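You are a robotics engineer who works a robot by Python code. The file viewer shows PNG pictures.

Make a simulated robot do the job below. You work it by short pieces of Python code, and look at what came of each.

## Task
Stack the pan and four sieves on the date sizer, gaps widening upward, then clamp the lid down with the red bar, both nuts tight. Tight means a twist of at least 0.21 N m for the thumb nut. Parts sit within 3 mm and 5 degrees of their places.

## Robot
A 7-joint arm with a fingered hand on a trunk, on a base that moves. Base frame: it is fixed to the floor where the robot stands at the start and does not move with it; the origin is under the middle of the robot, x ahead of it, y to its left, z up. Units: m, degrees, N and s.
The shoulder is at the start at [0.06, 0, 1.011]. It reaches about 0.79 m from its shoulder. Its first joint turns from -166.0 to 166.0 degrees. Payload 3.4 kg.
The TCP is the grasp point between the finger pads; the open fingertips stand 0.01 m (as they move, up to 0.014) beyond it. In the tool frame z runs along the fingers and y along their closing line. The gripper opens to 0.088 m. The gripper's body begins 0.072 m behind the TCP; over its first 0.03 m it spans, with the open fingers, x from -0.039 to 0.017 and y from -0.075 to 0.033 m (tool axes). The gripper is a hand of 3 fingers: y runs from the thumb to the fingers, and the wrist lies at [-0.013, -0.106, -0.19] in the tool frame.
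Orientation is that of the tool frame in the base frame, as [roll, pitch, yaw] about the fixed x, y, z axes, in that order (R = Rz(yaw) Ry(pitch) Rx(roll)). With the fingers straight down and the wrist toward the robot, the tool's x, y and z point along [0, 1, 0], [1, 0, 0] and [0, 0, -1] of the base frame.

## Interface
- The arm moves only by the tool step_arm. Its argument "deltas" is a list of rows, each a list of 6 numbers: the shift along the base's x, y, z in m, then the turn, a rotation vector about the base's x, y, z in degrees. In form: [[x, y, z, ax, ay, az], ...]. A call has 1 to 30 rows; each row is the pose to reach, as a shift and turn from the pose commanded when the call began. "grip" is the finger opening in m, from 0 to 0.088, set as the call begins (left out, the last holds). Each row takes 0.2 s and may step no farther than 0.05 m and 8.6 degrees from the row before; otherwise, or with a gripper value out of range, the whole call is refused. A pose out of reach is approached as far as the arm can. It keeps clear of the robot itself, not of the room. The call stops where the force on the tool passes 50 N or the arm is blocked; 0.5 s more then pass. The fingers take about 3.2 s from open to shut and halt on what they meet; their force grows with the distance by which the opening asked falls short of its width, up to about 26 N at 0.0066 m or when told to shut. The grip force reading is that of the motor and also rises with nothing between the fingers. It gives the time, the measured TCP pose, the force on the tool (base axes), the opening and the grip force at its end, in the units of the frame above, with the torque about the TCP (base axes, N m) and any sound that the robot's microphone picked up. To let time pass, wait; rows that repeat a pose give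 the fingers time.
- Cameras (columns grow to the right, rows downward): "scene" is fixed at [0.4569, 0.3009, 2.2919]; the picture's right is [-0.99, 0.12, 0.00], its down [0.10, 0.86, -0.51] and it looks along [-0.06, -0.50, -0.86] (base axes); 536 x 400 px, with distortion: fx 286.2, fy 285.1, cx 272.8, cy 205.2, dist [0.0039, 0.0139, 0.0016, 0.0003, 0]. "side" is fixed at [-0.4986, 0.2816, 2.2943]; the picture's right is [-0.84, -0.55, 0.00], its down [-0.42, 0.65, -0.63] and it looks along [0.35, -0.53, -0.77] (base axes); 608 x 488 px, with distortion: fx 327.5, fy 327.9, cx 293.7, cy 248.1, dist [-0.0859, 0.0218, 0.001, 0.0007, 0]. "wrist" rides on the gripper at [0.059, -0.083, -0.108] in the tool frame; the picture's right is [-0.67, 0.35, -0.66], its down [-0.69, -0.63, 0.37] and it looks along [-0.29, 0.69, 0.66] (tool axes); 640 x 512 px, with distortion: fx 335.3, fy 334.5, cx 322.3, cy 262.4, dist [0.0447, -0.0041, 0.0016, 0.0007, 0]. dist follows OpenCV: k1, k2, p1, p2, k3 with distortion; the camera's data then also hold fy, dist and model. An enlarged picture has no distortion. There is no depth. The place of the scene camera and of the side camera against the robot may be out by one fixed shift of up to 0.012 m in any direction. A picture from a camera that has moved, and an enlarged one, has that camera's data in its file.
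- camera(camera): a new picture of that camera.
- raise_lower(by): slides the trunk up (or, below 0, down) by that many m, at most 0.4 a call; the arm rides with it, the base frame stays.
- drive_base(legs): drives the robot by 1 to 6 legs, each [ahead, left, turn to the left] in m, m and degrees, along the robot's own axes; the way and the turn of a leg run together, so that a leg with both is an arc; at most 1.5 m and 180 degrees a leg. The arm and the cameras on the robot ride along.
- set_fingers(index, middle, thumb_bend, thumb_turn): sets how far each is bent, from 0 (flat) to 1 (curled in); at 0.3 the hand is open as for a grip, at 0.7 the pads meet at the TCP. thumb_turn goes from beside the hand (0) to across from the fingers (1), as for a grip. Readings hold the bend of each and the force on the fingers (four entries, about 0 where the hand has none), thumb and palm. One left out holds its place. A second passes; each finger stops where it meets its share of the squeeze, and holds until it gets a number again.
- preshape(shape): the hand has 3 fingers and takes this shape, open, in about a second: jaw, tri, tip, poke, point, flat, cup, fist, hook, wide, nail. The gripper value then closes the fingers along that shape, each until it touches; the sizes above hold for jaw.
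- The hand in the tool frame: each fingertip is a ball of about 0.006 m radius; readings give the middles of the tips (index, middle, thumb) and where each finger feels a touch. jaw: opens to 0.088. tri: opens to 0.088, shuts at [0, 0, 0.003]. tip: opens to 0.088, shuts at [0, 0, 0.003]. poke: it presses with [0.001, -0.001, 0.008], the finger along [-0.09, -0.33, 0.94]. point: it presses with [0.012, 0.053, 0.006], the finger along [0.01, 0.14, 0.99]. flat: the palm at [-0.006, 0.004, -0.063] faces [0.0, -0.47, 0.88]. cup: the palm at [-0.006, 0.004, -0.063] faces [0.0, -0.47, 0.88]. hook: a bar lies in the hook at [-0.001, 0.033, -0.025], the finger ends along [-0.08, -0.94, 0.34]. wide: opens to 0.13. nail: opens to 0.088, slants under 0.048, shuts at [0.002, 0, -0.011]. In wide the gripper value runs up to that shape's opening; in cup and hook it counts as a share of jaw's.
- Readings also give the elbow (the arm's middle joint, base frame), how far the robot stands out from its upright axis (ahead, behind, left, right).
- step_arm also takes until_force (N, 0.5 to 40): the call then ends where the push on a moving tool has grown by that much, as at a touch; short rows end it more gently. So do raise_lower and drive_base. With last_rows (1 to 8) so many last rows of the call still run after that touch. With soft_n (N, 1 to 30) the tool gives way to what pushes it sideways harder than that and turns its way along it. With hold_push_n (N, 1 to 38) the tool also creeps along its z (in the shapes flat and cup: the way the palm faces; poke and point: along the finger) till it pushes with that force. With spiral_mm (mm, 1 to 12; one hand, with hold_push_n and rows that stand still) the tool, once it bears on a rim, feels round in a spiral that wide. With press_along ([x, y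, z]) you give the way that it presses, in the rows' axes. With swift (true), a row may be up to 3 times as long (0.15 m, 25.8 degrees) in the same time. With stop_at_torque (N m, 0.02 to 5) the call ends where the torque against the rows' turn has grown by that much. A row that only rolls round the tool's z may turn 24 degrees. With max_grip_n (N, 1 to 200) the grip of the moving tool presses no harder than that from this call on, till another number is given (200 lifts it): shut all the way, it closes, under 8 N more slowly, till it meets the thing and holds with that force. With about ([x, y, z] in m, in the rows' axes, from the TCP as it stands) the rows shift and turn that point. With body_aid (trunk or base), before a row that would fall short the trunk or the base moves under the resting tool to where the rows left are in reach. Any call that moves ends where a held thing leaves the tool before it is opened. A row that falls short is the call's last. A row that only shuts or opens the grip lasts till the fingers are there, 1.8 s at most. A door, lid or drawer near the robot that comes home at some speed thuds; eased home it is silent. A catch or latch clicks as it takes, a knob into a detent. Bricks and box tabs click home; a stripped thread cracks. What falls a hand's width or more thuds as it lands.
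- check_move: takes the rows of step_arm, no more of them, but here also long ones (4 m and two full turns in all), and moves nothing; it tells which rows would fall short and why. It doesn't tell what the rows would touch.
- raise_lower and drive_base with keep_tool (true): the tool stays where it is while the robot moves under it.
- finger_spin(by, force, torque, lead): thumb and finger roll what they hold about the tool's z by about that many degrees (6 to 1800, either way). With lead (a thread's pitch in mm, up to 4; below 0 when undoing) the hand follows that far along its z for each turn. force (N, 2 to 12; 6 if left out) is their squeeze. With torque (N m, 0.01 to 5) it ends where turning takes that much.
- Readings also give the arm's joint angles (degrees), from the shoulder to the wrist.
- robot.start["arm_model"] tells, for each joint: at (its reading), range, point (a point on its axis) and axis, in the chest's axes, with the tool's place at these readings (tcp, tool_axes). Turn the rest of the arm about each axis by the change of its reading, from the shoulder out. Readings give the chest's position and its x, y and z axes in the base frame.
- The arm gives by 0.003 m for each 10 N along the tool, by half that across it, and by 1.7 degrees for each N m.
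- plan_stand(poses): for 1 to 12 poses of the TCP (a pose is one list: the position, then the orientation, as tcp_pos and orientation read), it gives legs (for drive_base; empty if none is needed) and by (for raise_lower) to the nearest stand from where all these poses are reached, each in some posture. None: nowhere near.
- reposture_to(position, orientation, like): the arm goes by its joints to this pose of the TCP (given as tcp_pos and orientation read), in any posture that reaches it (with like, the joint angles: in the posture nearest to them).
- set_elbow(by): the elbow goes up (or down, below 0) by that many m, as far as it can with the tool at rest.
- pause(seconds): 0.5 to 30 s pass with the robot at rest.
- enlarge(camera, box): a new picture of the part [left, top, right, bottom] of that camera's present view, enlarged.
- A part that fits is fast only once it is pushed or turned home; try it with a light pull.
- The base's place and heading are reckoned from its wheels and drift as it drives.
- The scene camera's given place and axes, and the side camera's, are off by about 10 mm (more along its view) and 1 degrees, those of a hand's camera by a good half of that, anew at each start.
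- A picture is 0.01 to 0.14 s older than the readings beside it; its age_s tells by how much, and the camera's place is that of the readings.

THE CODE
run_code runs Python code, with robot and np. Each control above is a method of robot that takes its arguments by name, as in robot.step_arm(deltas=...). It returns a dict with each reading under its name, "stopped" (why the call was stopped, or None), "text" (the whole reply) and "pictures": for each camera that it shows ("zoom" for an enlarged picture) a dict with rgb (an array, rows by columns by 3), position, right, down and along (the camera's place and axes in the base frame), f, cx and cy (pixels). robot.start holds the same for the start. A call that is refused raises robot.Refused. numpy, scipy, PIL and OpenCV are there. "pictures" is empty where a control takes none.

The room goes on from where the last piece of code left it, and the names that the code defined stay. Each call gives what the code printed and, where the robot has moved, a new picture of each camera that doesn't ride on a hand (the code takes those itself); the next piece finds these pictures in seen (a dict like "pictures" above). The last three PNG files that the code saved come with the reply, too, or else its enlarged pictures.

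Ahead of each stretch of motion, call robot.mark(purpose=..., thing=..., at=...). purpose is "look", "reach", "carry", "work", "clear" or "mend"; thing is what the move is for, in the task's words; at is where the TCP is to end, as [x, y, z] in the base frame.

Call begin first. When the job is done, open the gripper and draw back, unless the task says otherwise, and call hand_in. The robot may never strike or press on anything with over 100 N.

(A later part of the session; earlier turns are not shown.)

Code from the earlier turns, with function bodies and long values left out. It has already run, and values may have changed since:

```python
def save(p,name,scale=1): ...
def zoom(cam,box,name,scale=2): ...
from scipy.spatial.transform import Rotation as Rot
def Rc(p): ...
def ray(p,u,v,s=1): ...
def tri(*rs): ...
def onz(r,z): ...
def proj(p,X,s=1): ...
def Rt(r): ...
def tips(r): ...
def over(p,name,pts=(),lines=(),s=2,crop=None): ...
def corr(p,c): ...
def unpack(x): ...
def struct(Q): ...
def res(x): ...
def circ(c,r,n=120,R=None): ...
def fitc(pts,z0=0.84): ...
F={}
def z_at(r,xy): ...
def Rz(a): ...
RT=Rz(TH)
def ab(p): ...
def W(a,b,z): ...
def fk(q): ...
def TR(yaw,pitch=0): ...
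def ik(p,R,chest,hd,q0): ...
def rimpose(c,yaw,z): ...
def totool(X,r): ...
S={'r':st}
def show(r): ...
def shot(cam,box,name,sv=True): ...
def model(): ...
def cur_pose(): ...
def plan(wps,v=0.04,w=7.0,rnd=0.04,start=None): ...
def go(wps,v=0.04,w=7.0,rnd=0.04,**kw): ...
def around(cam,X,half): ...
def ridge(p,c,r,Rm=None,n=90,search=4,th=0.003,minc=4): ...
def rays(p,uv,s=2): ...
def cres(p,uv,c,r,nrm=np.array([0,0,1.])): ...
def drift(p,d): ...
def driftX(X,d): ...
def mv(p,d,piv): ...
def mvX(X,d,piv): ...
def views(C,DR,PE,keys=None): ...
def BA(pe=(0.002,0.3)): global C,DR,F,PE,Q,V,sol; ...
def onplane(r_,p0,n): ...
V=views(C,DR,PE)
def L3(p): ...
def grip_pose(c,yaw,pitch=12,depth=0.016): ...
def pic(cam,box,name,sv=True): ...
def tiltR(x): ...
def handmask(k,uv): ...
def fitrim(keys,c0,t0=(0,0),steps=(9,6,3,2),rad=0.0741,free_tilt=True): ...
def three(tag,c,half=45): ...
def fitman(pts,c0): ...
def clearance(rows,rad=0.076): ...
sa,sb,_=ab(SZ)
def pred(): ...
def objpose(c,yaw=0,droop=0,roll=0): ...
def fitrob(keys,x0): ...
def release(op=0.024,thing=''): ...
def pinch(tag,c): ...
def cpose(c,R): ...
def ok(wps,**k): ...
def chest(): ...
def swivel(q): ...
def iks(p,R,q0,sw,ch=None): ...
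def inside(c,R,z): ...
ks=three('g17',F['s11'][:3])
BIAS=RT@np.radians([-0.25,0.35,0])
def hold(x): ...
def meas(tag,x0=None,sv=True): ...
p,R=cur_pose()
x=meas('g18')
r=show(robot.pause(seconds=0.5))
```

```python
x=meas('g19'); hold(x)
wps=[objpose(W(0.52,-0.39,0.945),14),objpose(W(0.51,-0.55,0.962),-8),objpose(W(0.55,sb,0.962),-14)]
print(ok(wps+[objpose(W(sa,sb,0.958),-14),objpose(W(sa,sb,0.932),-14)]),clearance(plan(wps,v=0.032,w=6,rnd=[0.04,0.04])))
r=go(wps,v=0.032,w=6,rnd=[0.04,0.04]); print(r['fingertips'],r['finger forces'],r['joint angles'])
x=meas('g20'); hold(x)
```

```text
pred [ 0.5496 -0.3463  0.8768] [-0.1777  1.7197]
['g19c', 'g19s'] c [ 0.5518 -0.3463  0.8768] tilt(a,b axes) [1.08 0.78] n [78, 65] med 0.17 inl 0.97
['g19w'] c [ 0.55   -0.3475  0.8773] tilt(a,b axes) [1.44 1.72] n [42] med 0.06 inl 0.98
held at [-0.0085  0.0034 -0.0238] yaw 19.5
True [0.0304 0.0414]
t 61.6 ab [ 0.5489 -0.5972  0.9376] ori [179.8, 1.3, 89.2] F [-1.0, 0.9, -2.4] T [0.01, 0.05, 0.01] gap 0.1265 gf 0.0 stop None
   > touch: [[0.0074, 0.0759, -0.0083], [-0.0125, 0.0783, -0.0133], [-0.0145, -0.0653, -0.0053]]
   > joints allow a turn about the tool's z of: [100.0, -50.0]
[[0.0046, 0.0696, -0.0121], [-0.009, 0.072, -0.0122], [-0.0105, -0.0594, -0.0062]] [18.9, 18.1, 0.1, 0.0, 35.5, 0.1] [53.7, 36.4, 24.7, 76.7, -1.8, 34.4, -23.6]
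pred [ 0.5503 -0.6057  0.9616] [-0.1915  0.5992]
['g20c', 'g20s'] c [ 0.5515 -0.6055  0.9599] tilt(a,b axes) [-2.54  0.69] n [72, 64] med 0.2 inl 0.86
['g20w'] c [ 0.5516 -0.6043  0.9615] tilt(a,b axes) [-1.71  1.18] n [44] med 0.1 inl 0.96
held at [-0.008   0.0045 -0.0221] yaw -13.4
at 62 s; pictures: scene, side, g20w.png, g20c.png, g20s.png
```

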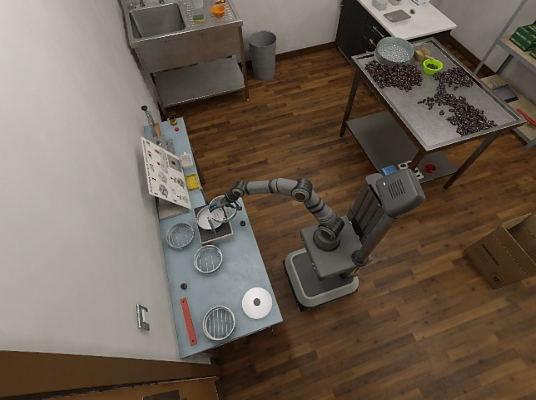

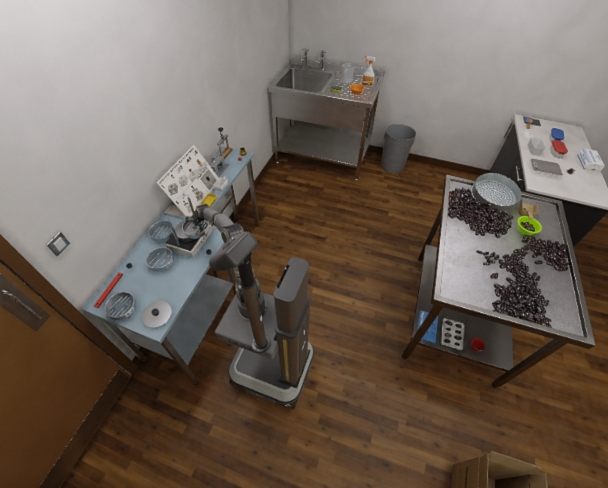

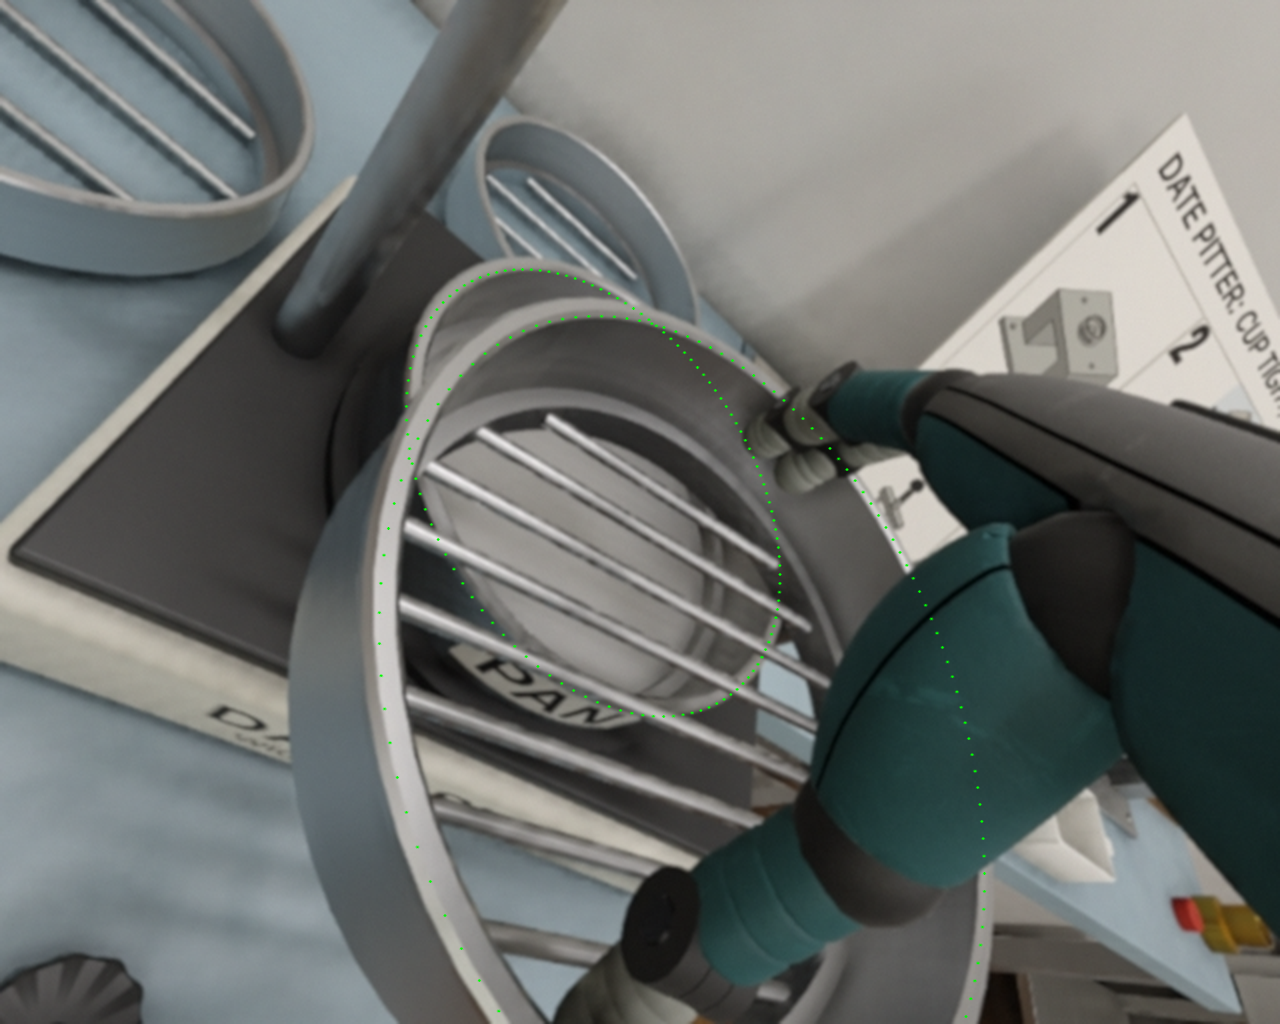

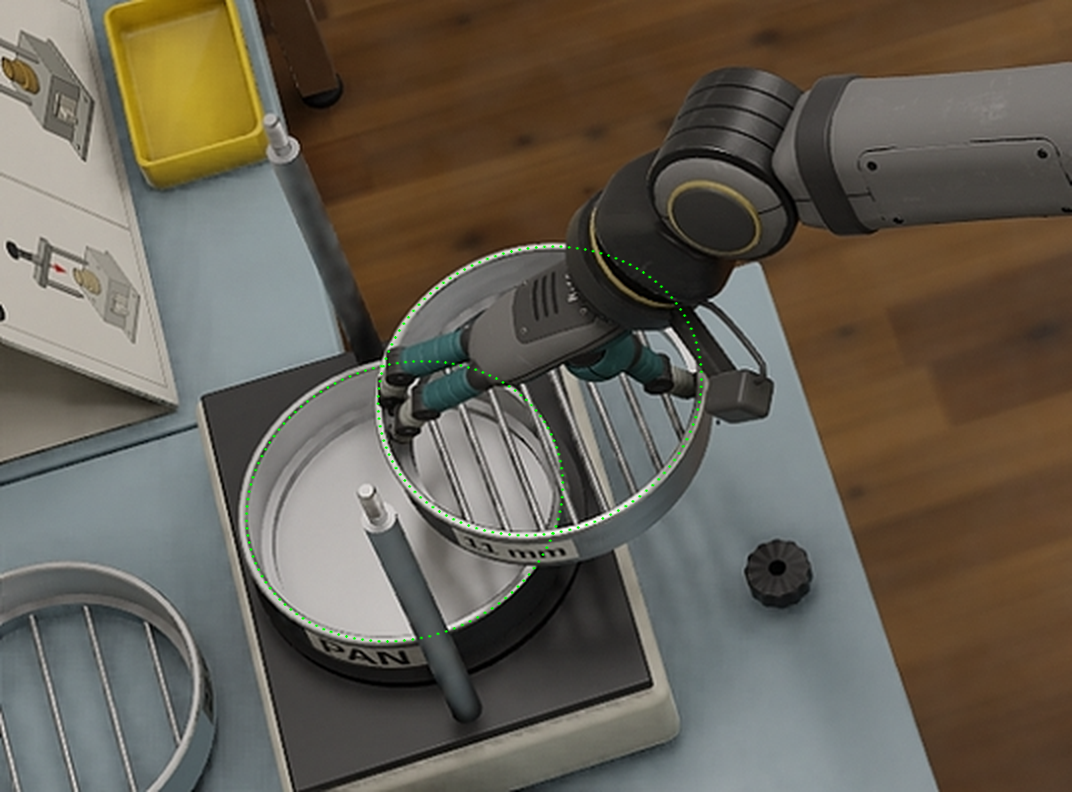

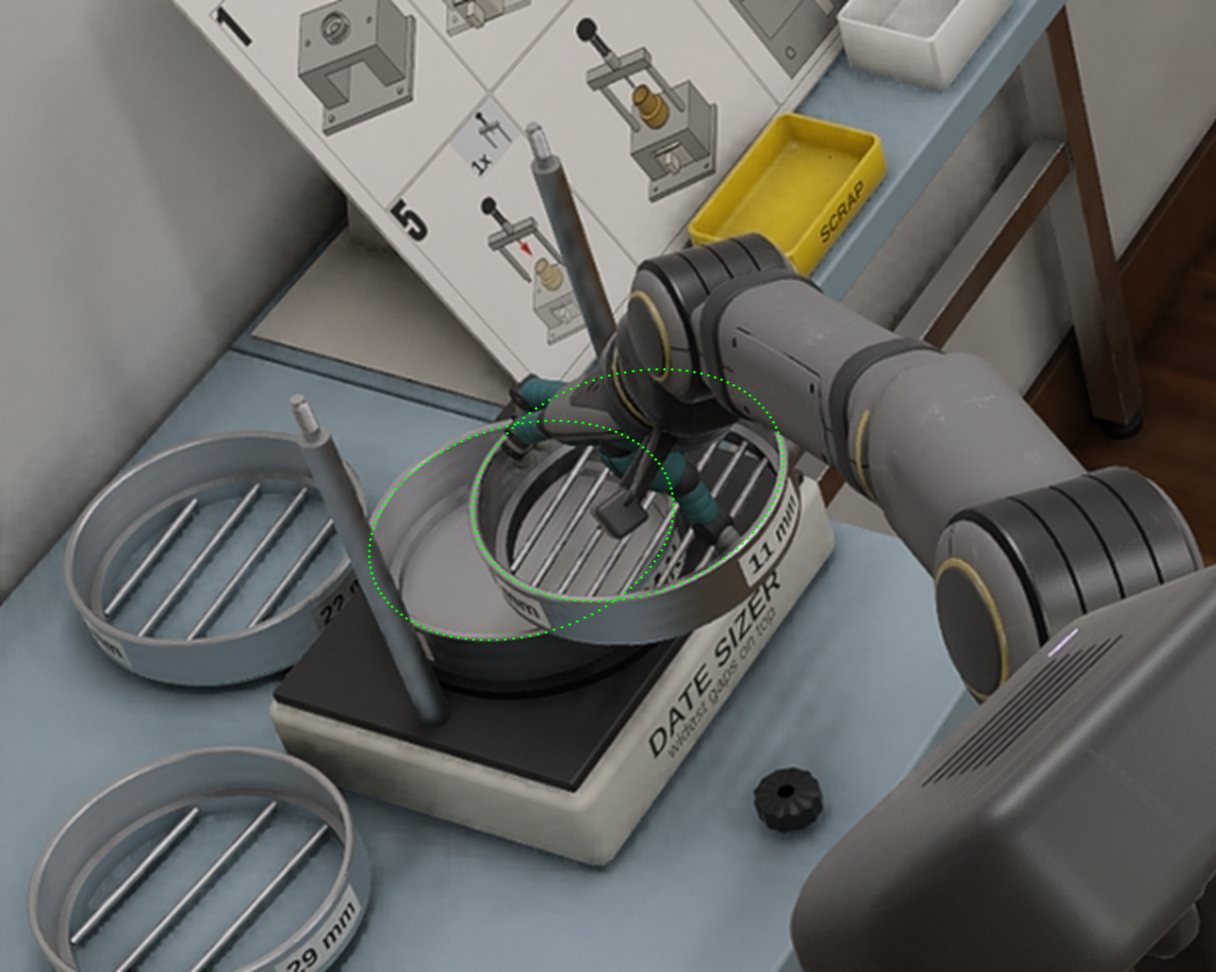

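```python
tg=(0.6283,-0.6043); S['ref']=[]
wps=[objpose(W(*tg,0.957),-14),objpose(W(*tg,0.946),-14)]
r=go(wps,v=0.02,w=4,rnd=0.012); print(r['fingertips'],r['finger forces'],r['joint angles'])
x=meas('g21'); hold(x)
```

```text
t 63.7 ab [ 0.6254 -0.5935  0.9241] ori [-179.9, -1.0, 88.4] F [-0.1, -0.1, -2.3] T [0.04, -0.02, 0.01] gap 0.1267 gf 0.1 stop None
   > touch: [[0.01, 0.0753, -0.0077], [-0.0128, 0.0776, -0.0148], [-0.0117, -0.0675, -0.0049]]
   > joints allow a turn about the tool's z of: [60.0, -20.0]
[[0.0056, 0.0699, -0.0119], [-0.0104, 0.0709, -0.0116], [-0.0077, -0.0599, -0.0059]] [16.5, 18.0, 0.0, 0.0, 33.7, 0.0] [41.2, 54.7, 20.1, 47.3, -5.3, 44.6, -17.2]
pred [ 0.6278 -0.6027  0.9461] [-0.234   0.4513]
['g21c', 'g21s'] c [ 0.6268 -0.6027  0.9472] tilt(a,b axes) [0.82 0.29] n [64, 49] med 0.24 inl 0.82
['g21w'] c [ 0.6247 -0.6025  0.9476] tilt(a,b axes) [1.92 1.02] n [39] med 0.14 inl 0.98
held at [-0.0082  0.0036 -0.0232] yaw -14.2
at 64 s; pictures: scene, side, g21w.png, g21c.png, g21s.png
```

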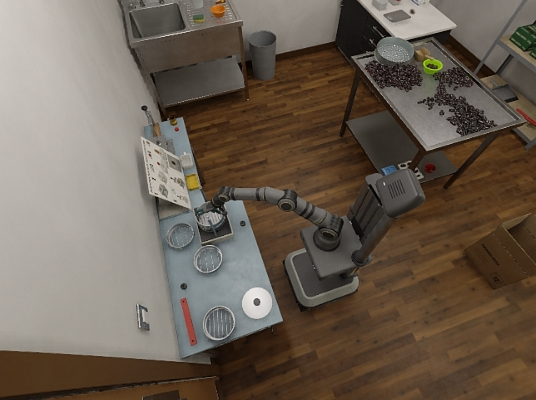

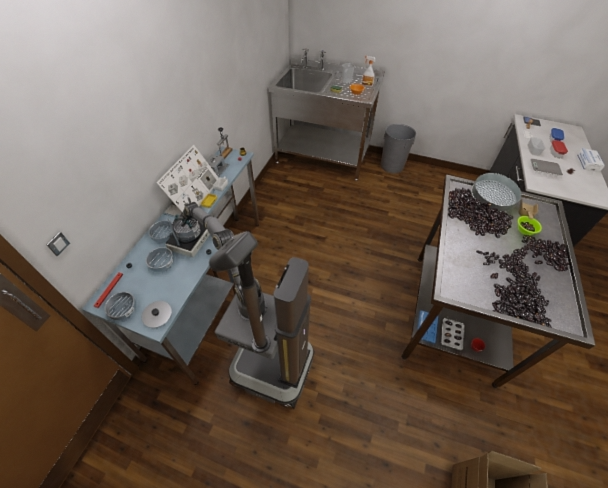

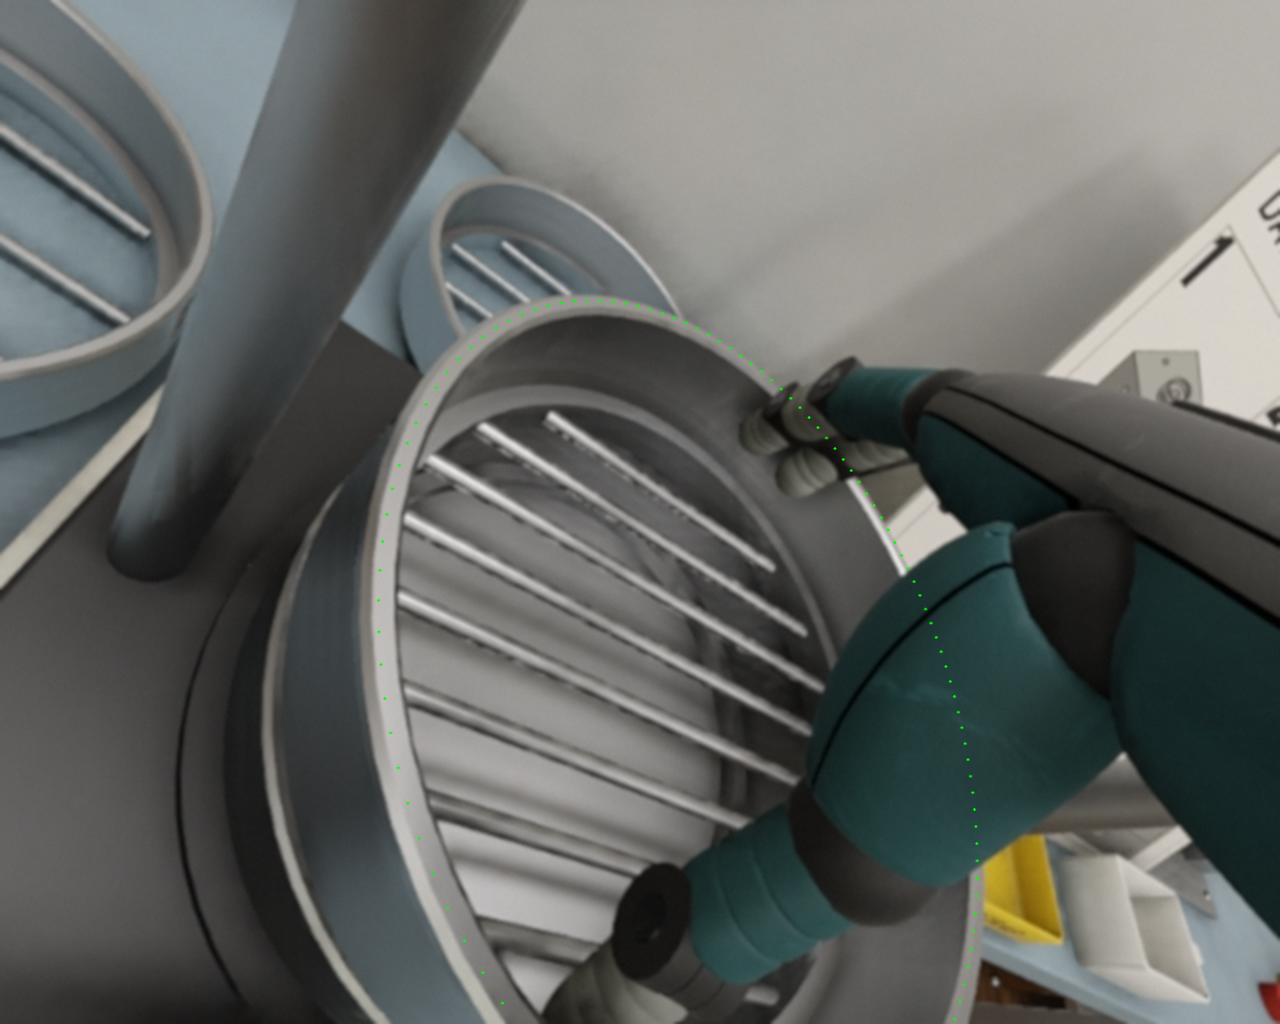

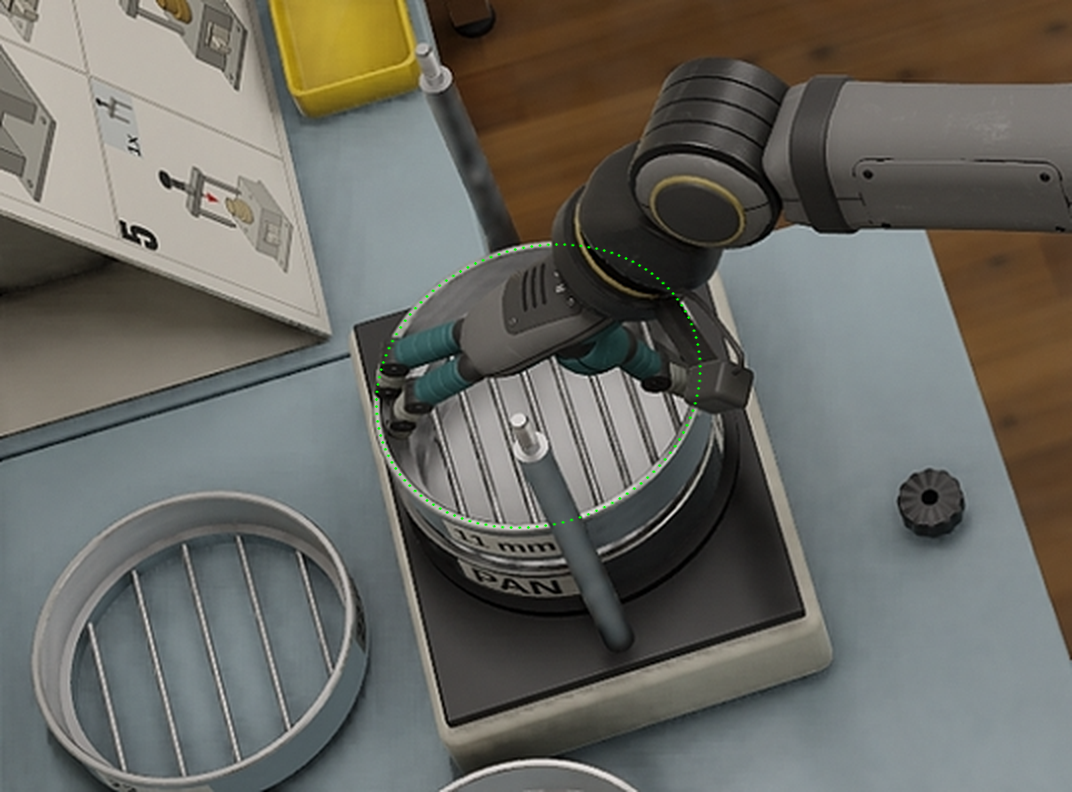

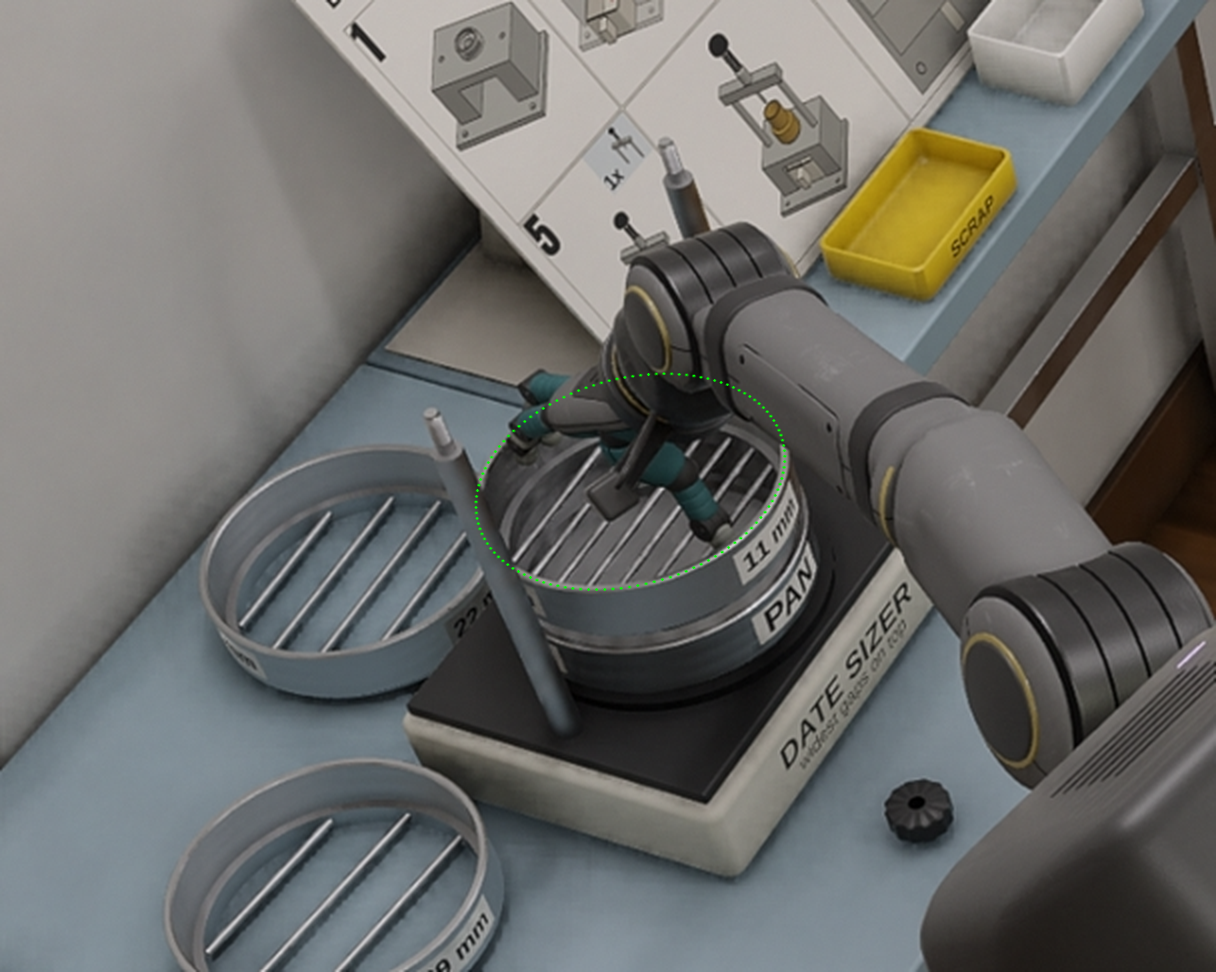

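```python
def seat(x,tg,z,uf=6):
    p,R=cur_pose(); d=W(*tg,z)-x[:3]; print('shift',ab(d))
    r=go([(p+[d[0],d[1],-0.003],R),(p+d,R)],v=0.004,rnd=0.002,until_force=uf); print(r['finger forces']); return r
r=seat(x,tg,0.9315)
x=meas('g22')
```

```text
shift [ 0.0015 -0.0016 -0.0157]
t 65.8 ab [ 0.6279 -0.5976  0.9124] ori [179.2, -0.6, 88.3] F [-2.3, 0.2, 4.2] T [-0.17, -0.45, -0.03] gap 0.1268 gf 0.0 stop None
   > touch: [[0.0104, 0.0761, -0.007], [-0.0129, 0.077, -0.014], [-0.0123, -0.0665, -0.0053]]
   > joints allow a turn about the tool's z of: [60.0, -20.0]
[15.5, 22.1, 0.1, 0.0, 35.6, 0.0]
pred [ 0.629  -0.6066  0.9356] [ 0.2128 -0.4827]
['g22c', 'g22s'] c [ 0.629  -0.6059  0.9353] tilt(a,b axes) [-0.19 -0.55] n [65, 48] med 0.24 inl 0.89
['g22w'] c [ 0.627  -0.6049  0.938 ] tilt(a,b axes) [0.66 1.21] n [39] med 0.14 inl 0.98
at 66 s; pictures: scene, side, g22w.png, g22c.png, g22s.png
```

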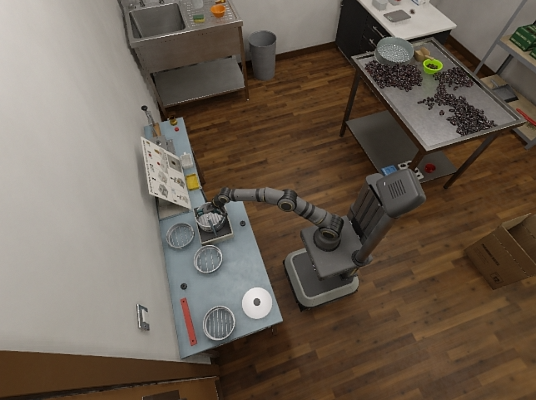

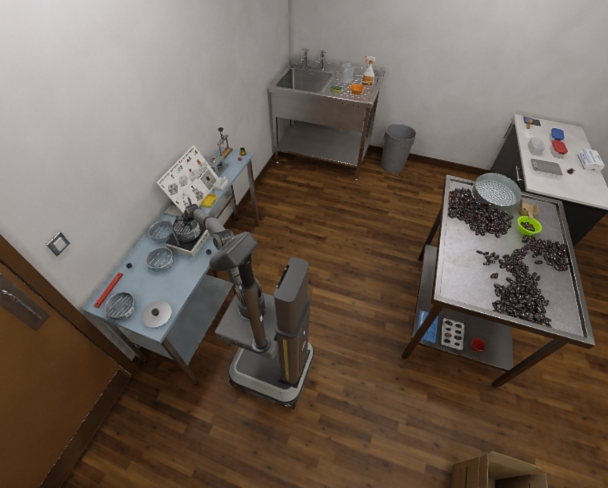

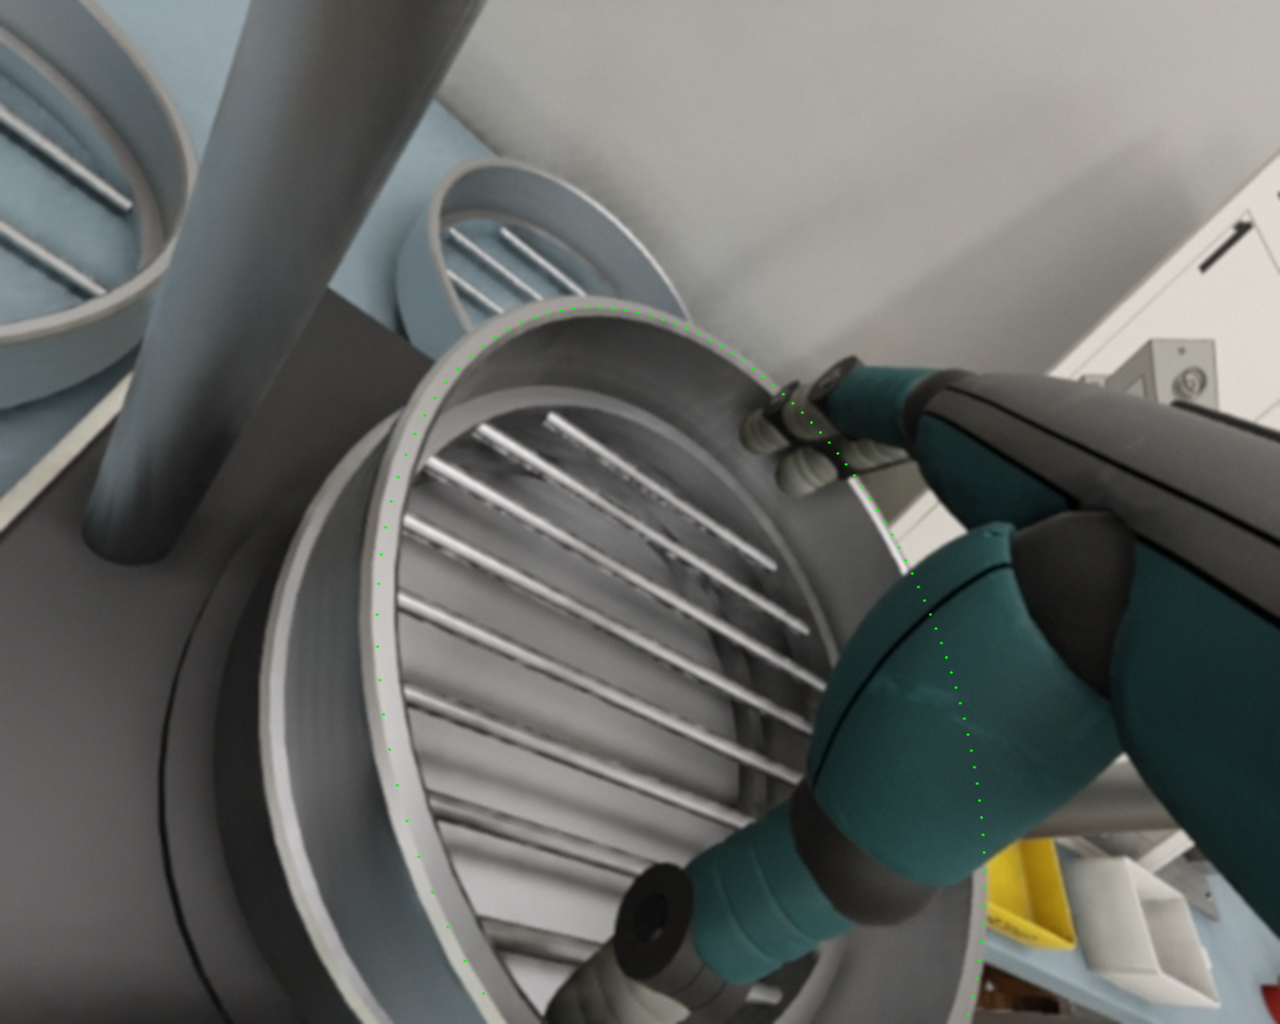

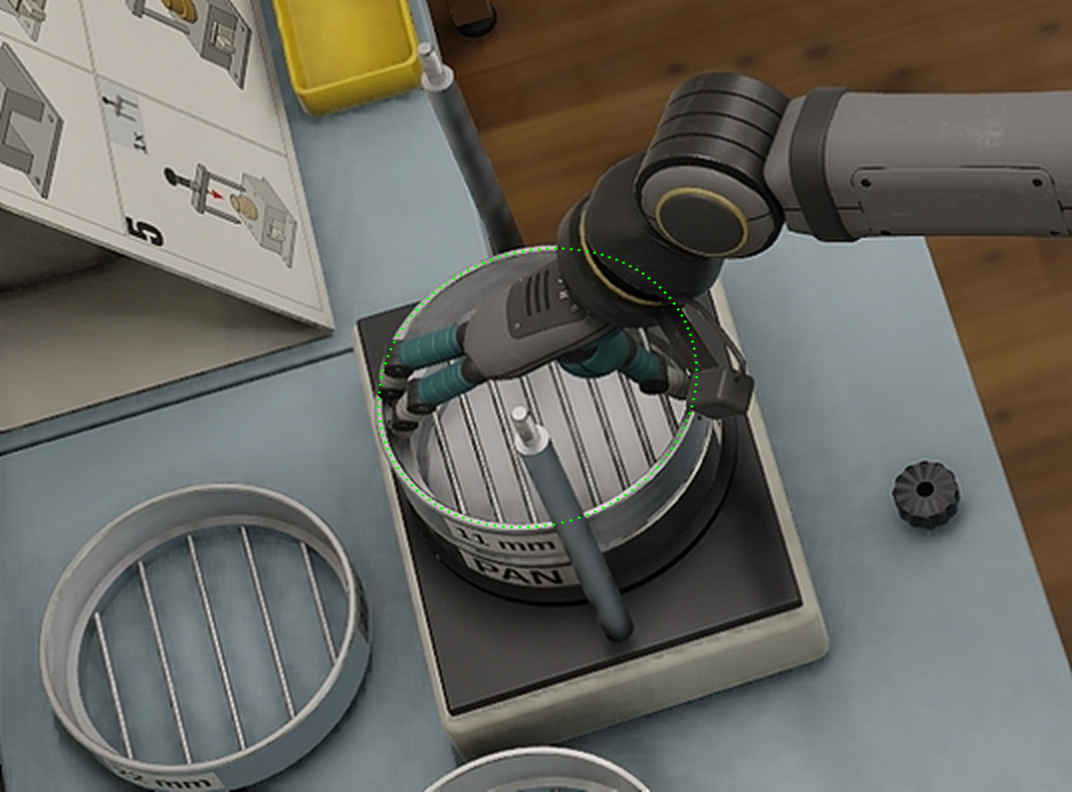

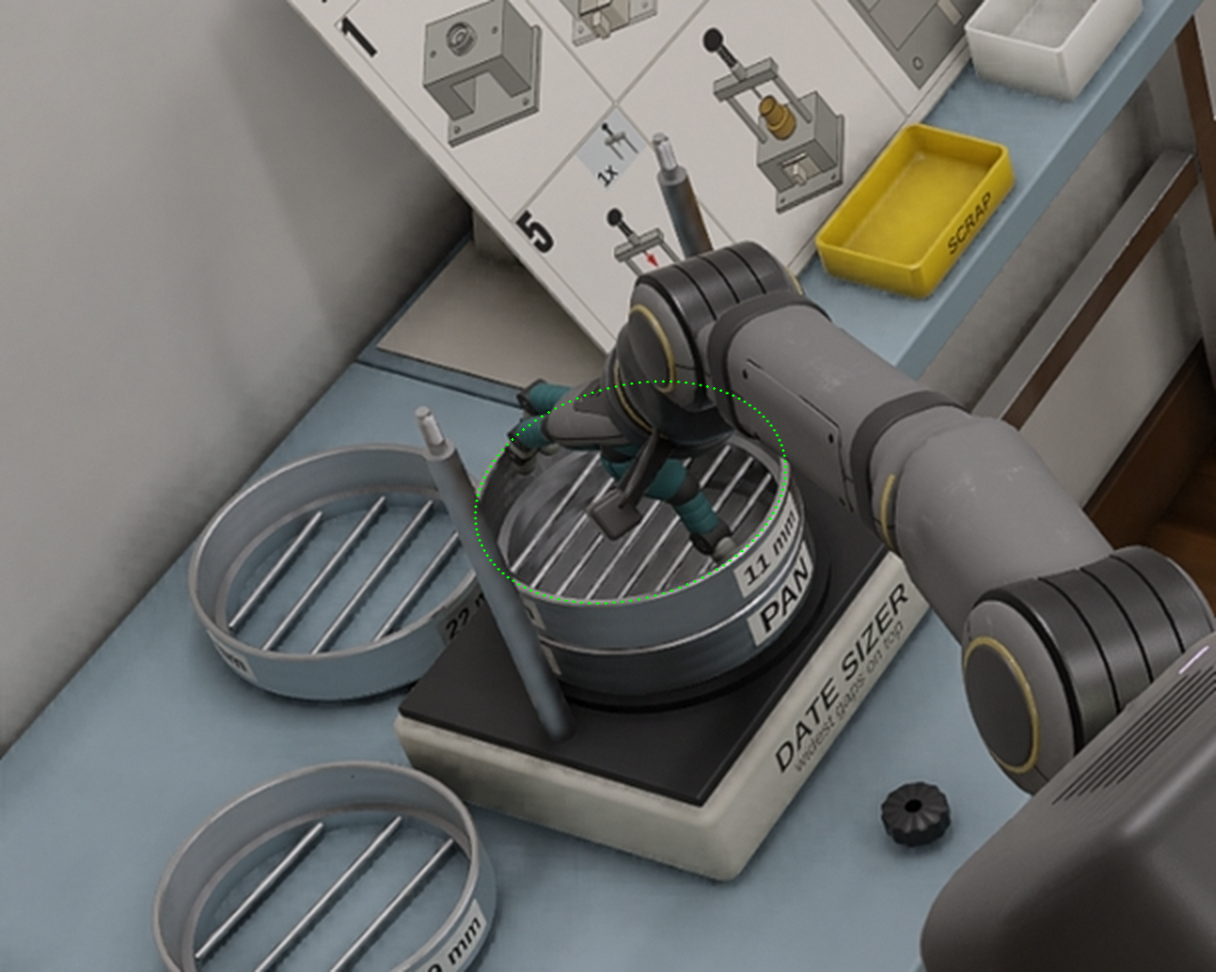

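```python
d=W(-0.0013,0.0015,0)
r=show(robot.step_arm(deltas=[list(d*0.6)+[0,0,0],list(d)+[0,0,0]])); print(r['finger forces'])
x=meas('g23')
```

```text
t 66.9 ab [ 0.6256 -0.5967  0.9112] ori [179.3, -0.7, 88.5] F [0.0, 0.4, 3.5] T [0.07, -0.45, 0.09] gap 0.1268 gf 0.0 stop None
   > touch: [[0.0087, 0.0763, -0.0089], [-0.0128, 0.0776, -0.0155], [-0.0127, -0.0653, -0.0048]]
   > joints allow a turn about the tool's z of: [60.0, -20.0]
[23.1, 13.5, 0.0, 0.1, 37.5, 0.0]
pred [ 0.6268 -0.6057  0.9344] [ 0.337  -0.4084]
['g23c', 'g23s'] c [ 0.6287 -0.6058  0.9348] tilt(a,b axes) [-0.25 -0.68] n [63, 49] med 0.25 inl 0.82
['g23w'] c [ 0.6266 -0.6044  0.9373] tilt(a,b axes) [0.56 1.03] n [39] med 0.12 inl 0.98
at 67 s; pictures: scene, side, g23w.png, g23c.png, g23s.png
```

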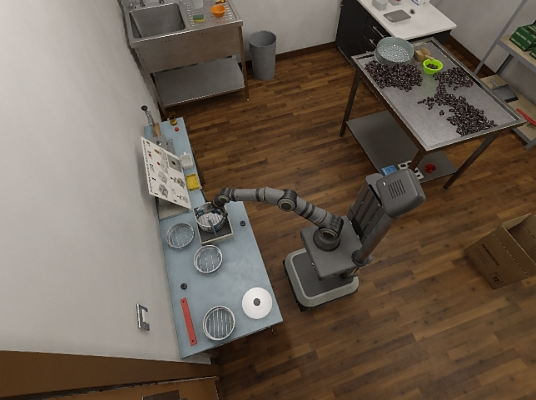

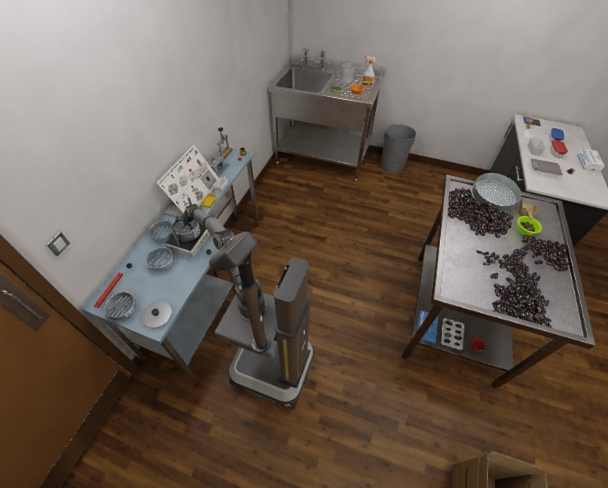

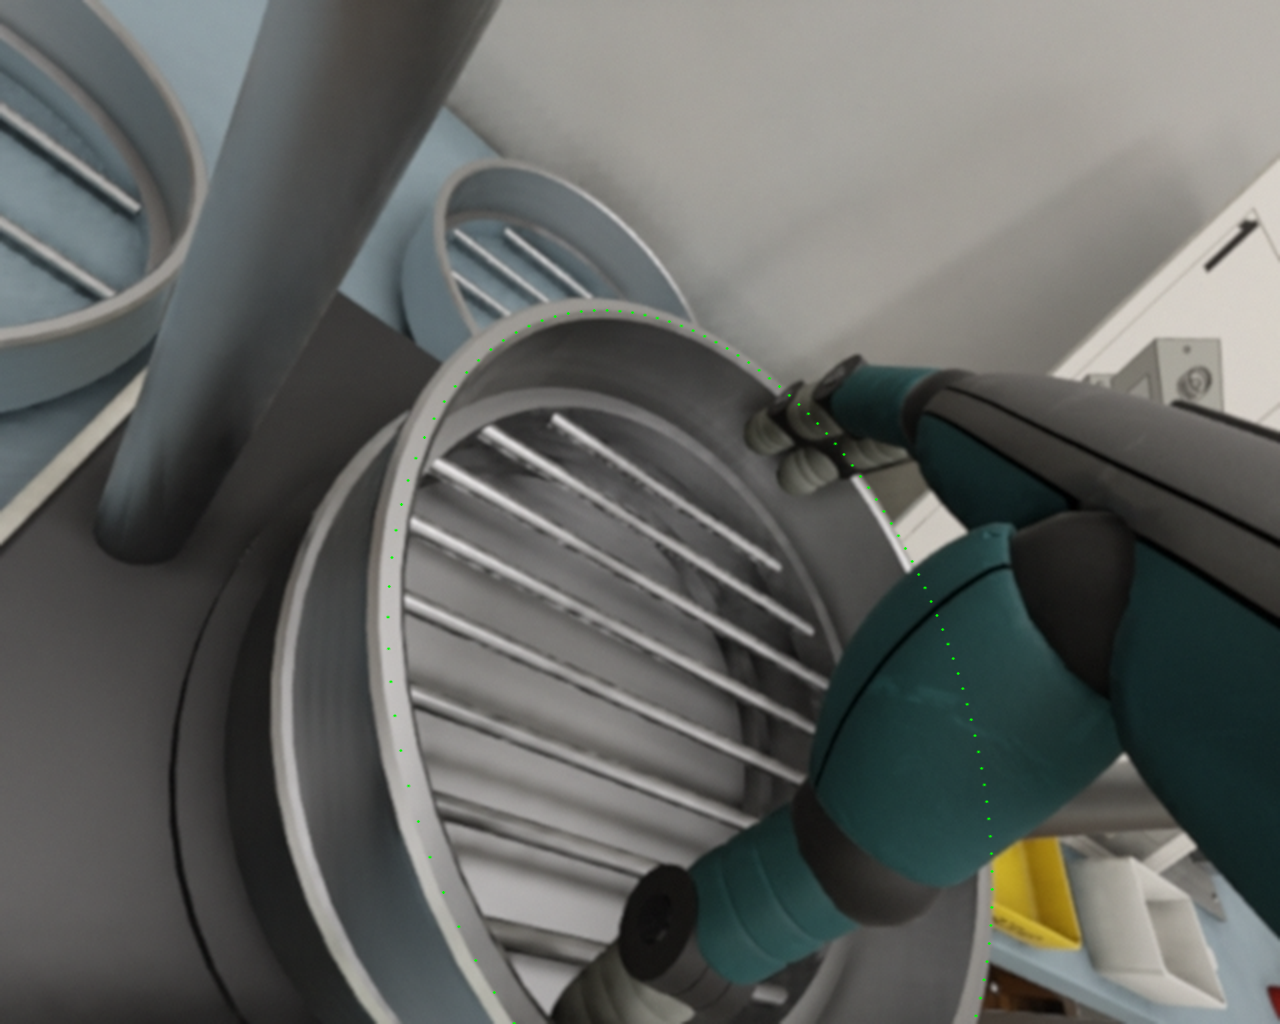

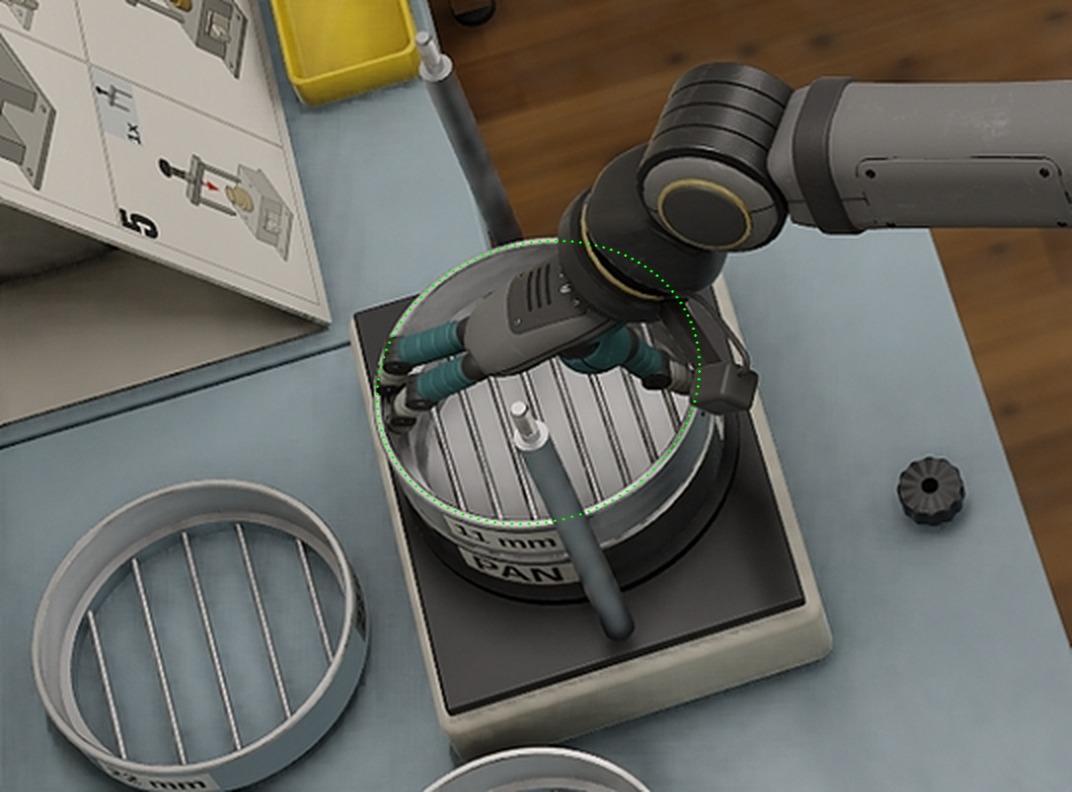

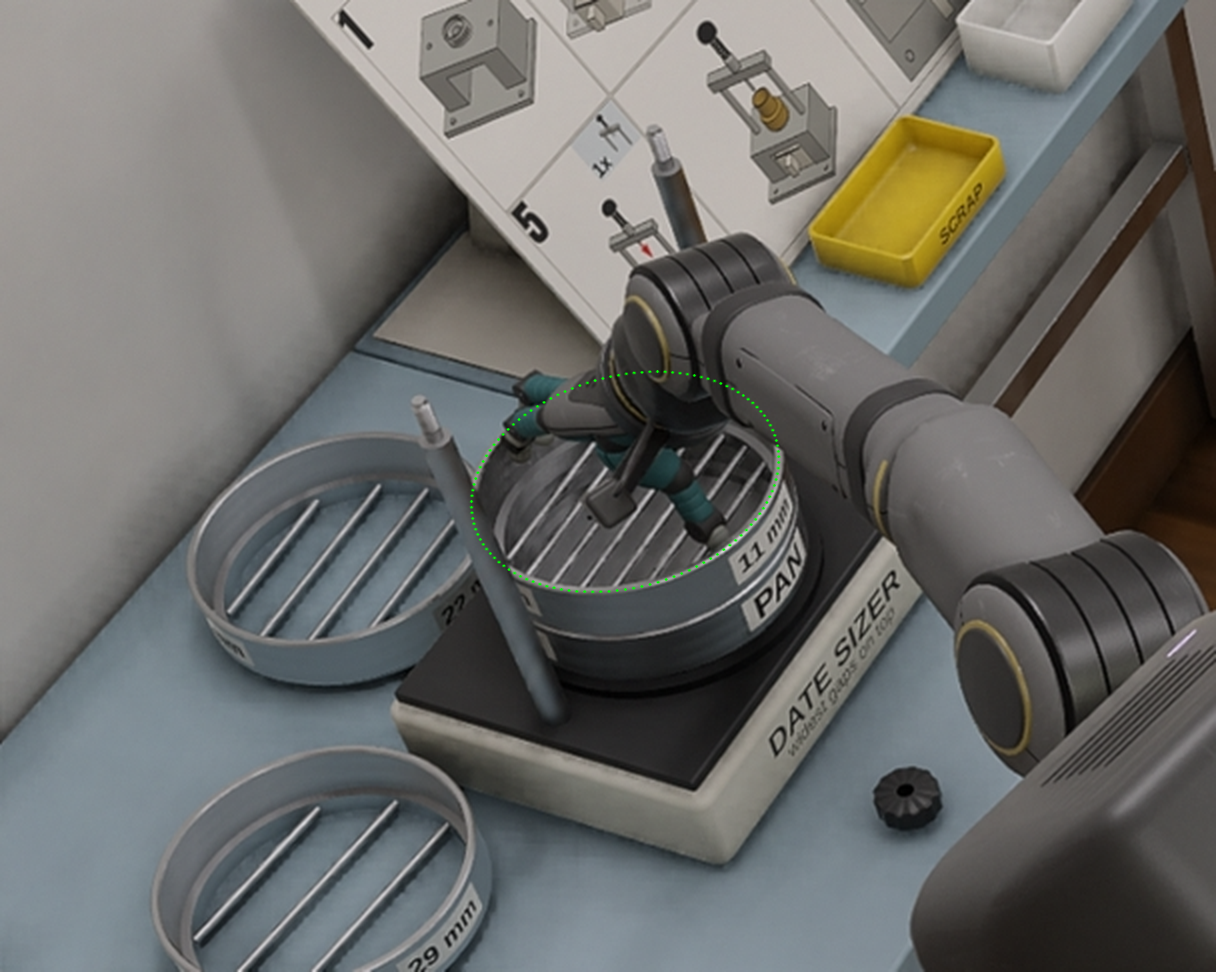

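```python
p,R=cur_pose(); robot.mark(purpose='clear',thing='11 mm sieve',at=L3(p+[0,0,0.004]))
r=show(robot.step_arm(deltas=[[0,0,0.001,0,0,0],[0,0,0.002,0,0,0],[0,0,0.003,0,0,0],[0,0,0.004,0,0,0],[0,0,0.005,0,0,0]],grip=0.102)); print(r['fingertips'],r['finger forces'])
x=meas('g24',np.r_[x[:2],0.934,0,0])
```

```text
t 68.3 ab [ 0.6256 -0.5946  0.9149] ori [-179.9, -0.9, 88.3] F [0.5, -0.2, 0.7] T [-0.01, 0.01, 0.0] gap 0.0994 gf 0.0 stop None
   > joints allow a turn about the tool's z of: [60.0, -20.0]
[[0.0045, 0.056, -0.0008], [-0.0091, 0.0572, -0.0008], [-0.0004, -0.057, -0.0026]] [0.0, 0.0, 0.0, 0.0, 0.0, 0.1]
pred [ 0.6287 -0.6058  0.934 ] [0. 0.]
['g24c', 'g24s'] c [ 0.6267 -0.6016  0.9345] tilt(a,b axes) [-0.19 -0.56] n [66, 51] med 0.27 inl 0.88
['g24w'] c [ 0.6261 -0.6009  0.936 ] tilt(a,b axes) [ 0.65 -0.21] n [45] med 0.08 inl 0.98
at 68 s; pictures: scene, side, g24w.png, g24c.png, g24s.png
```

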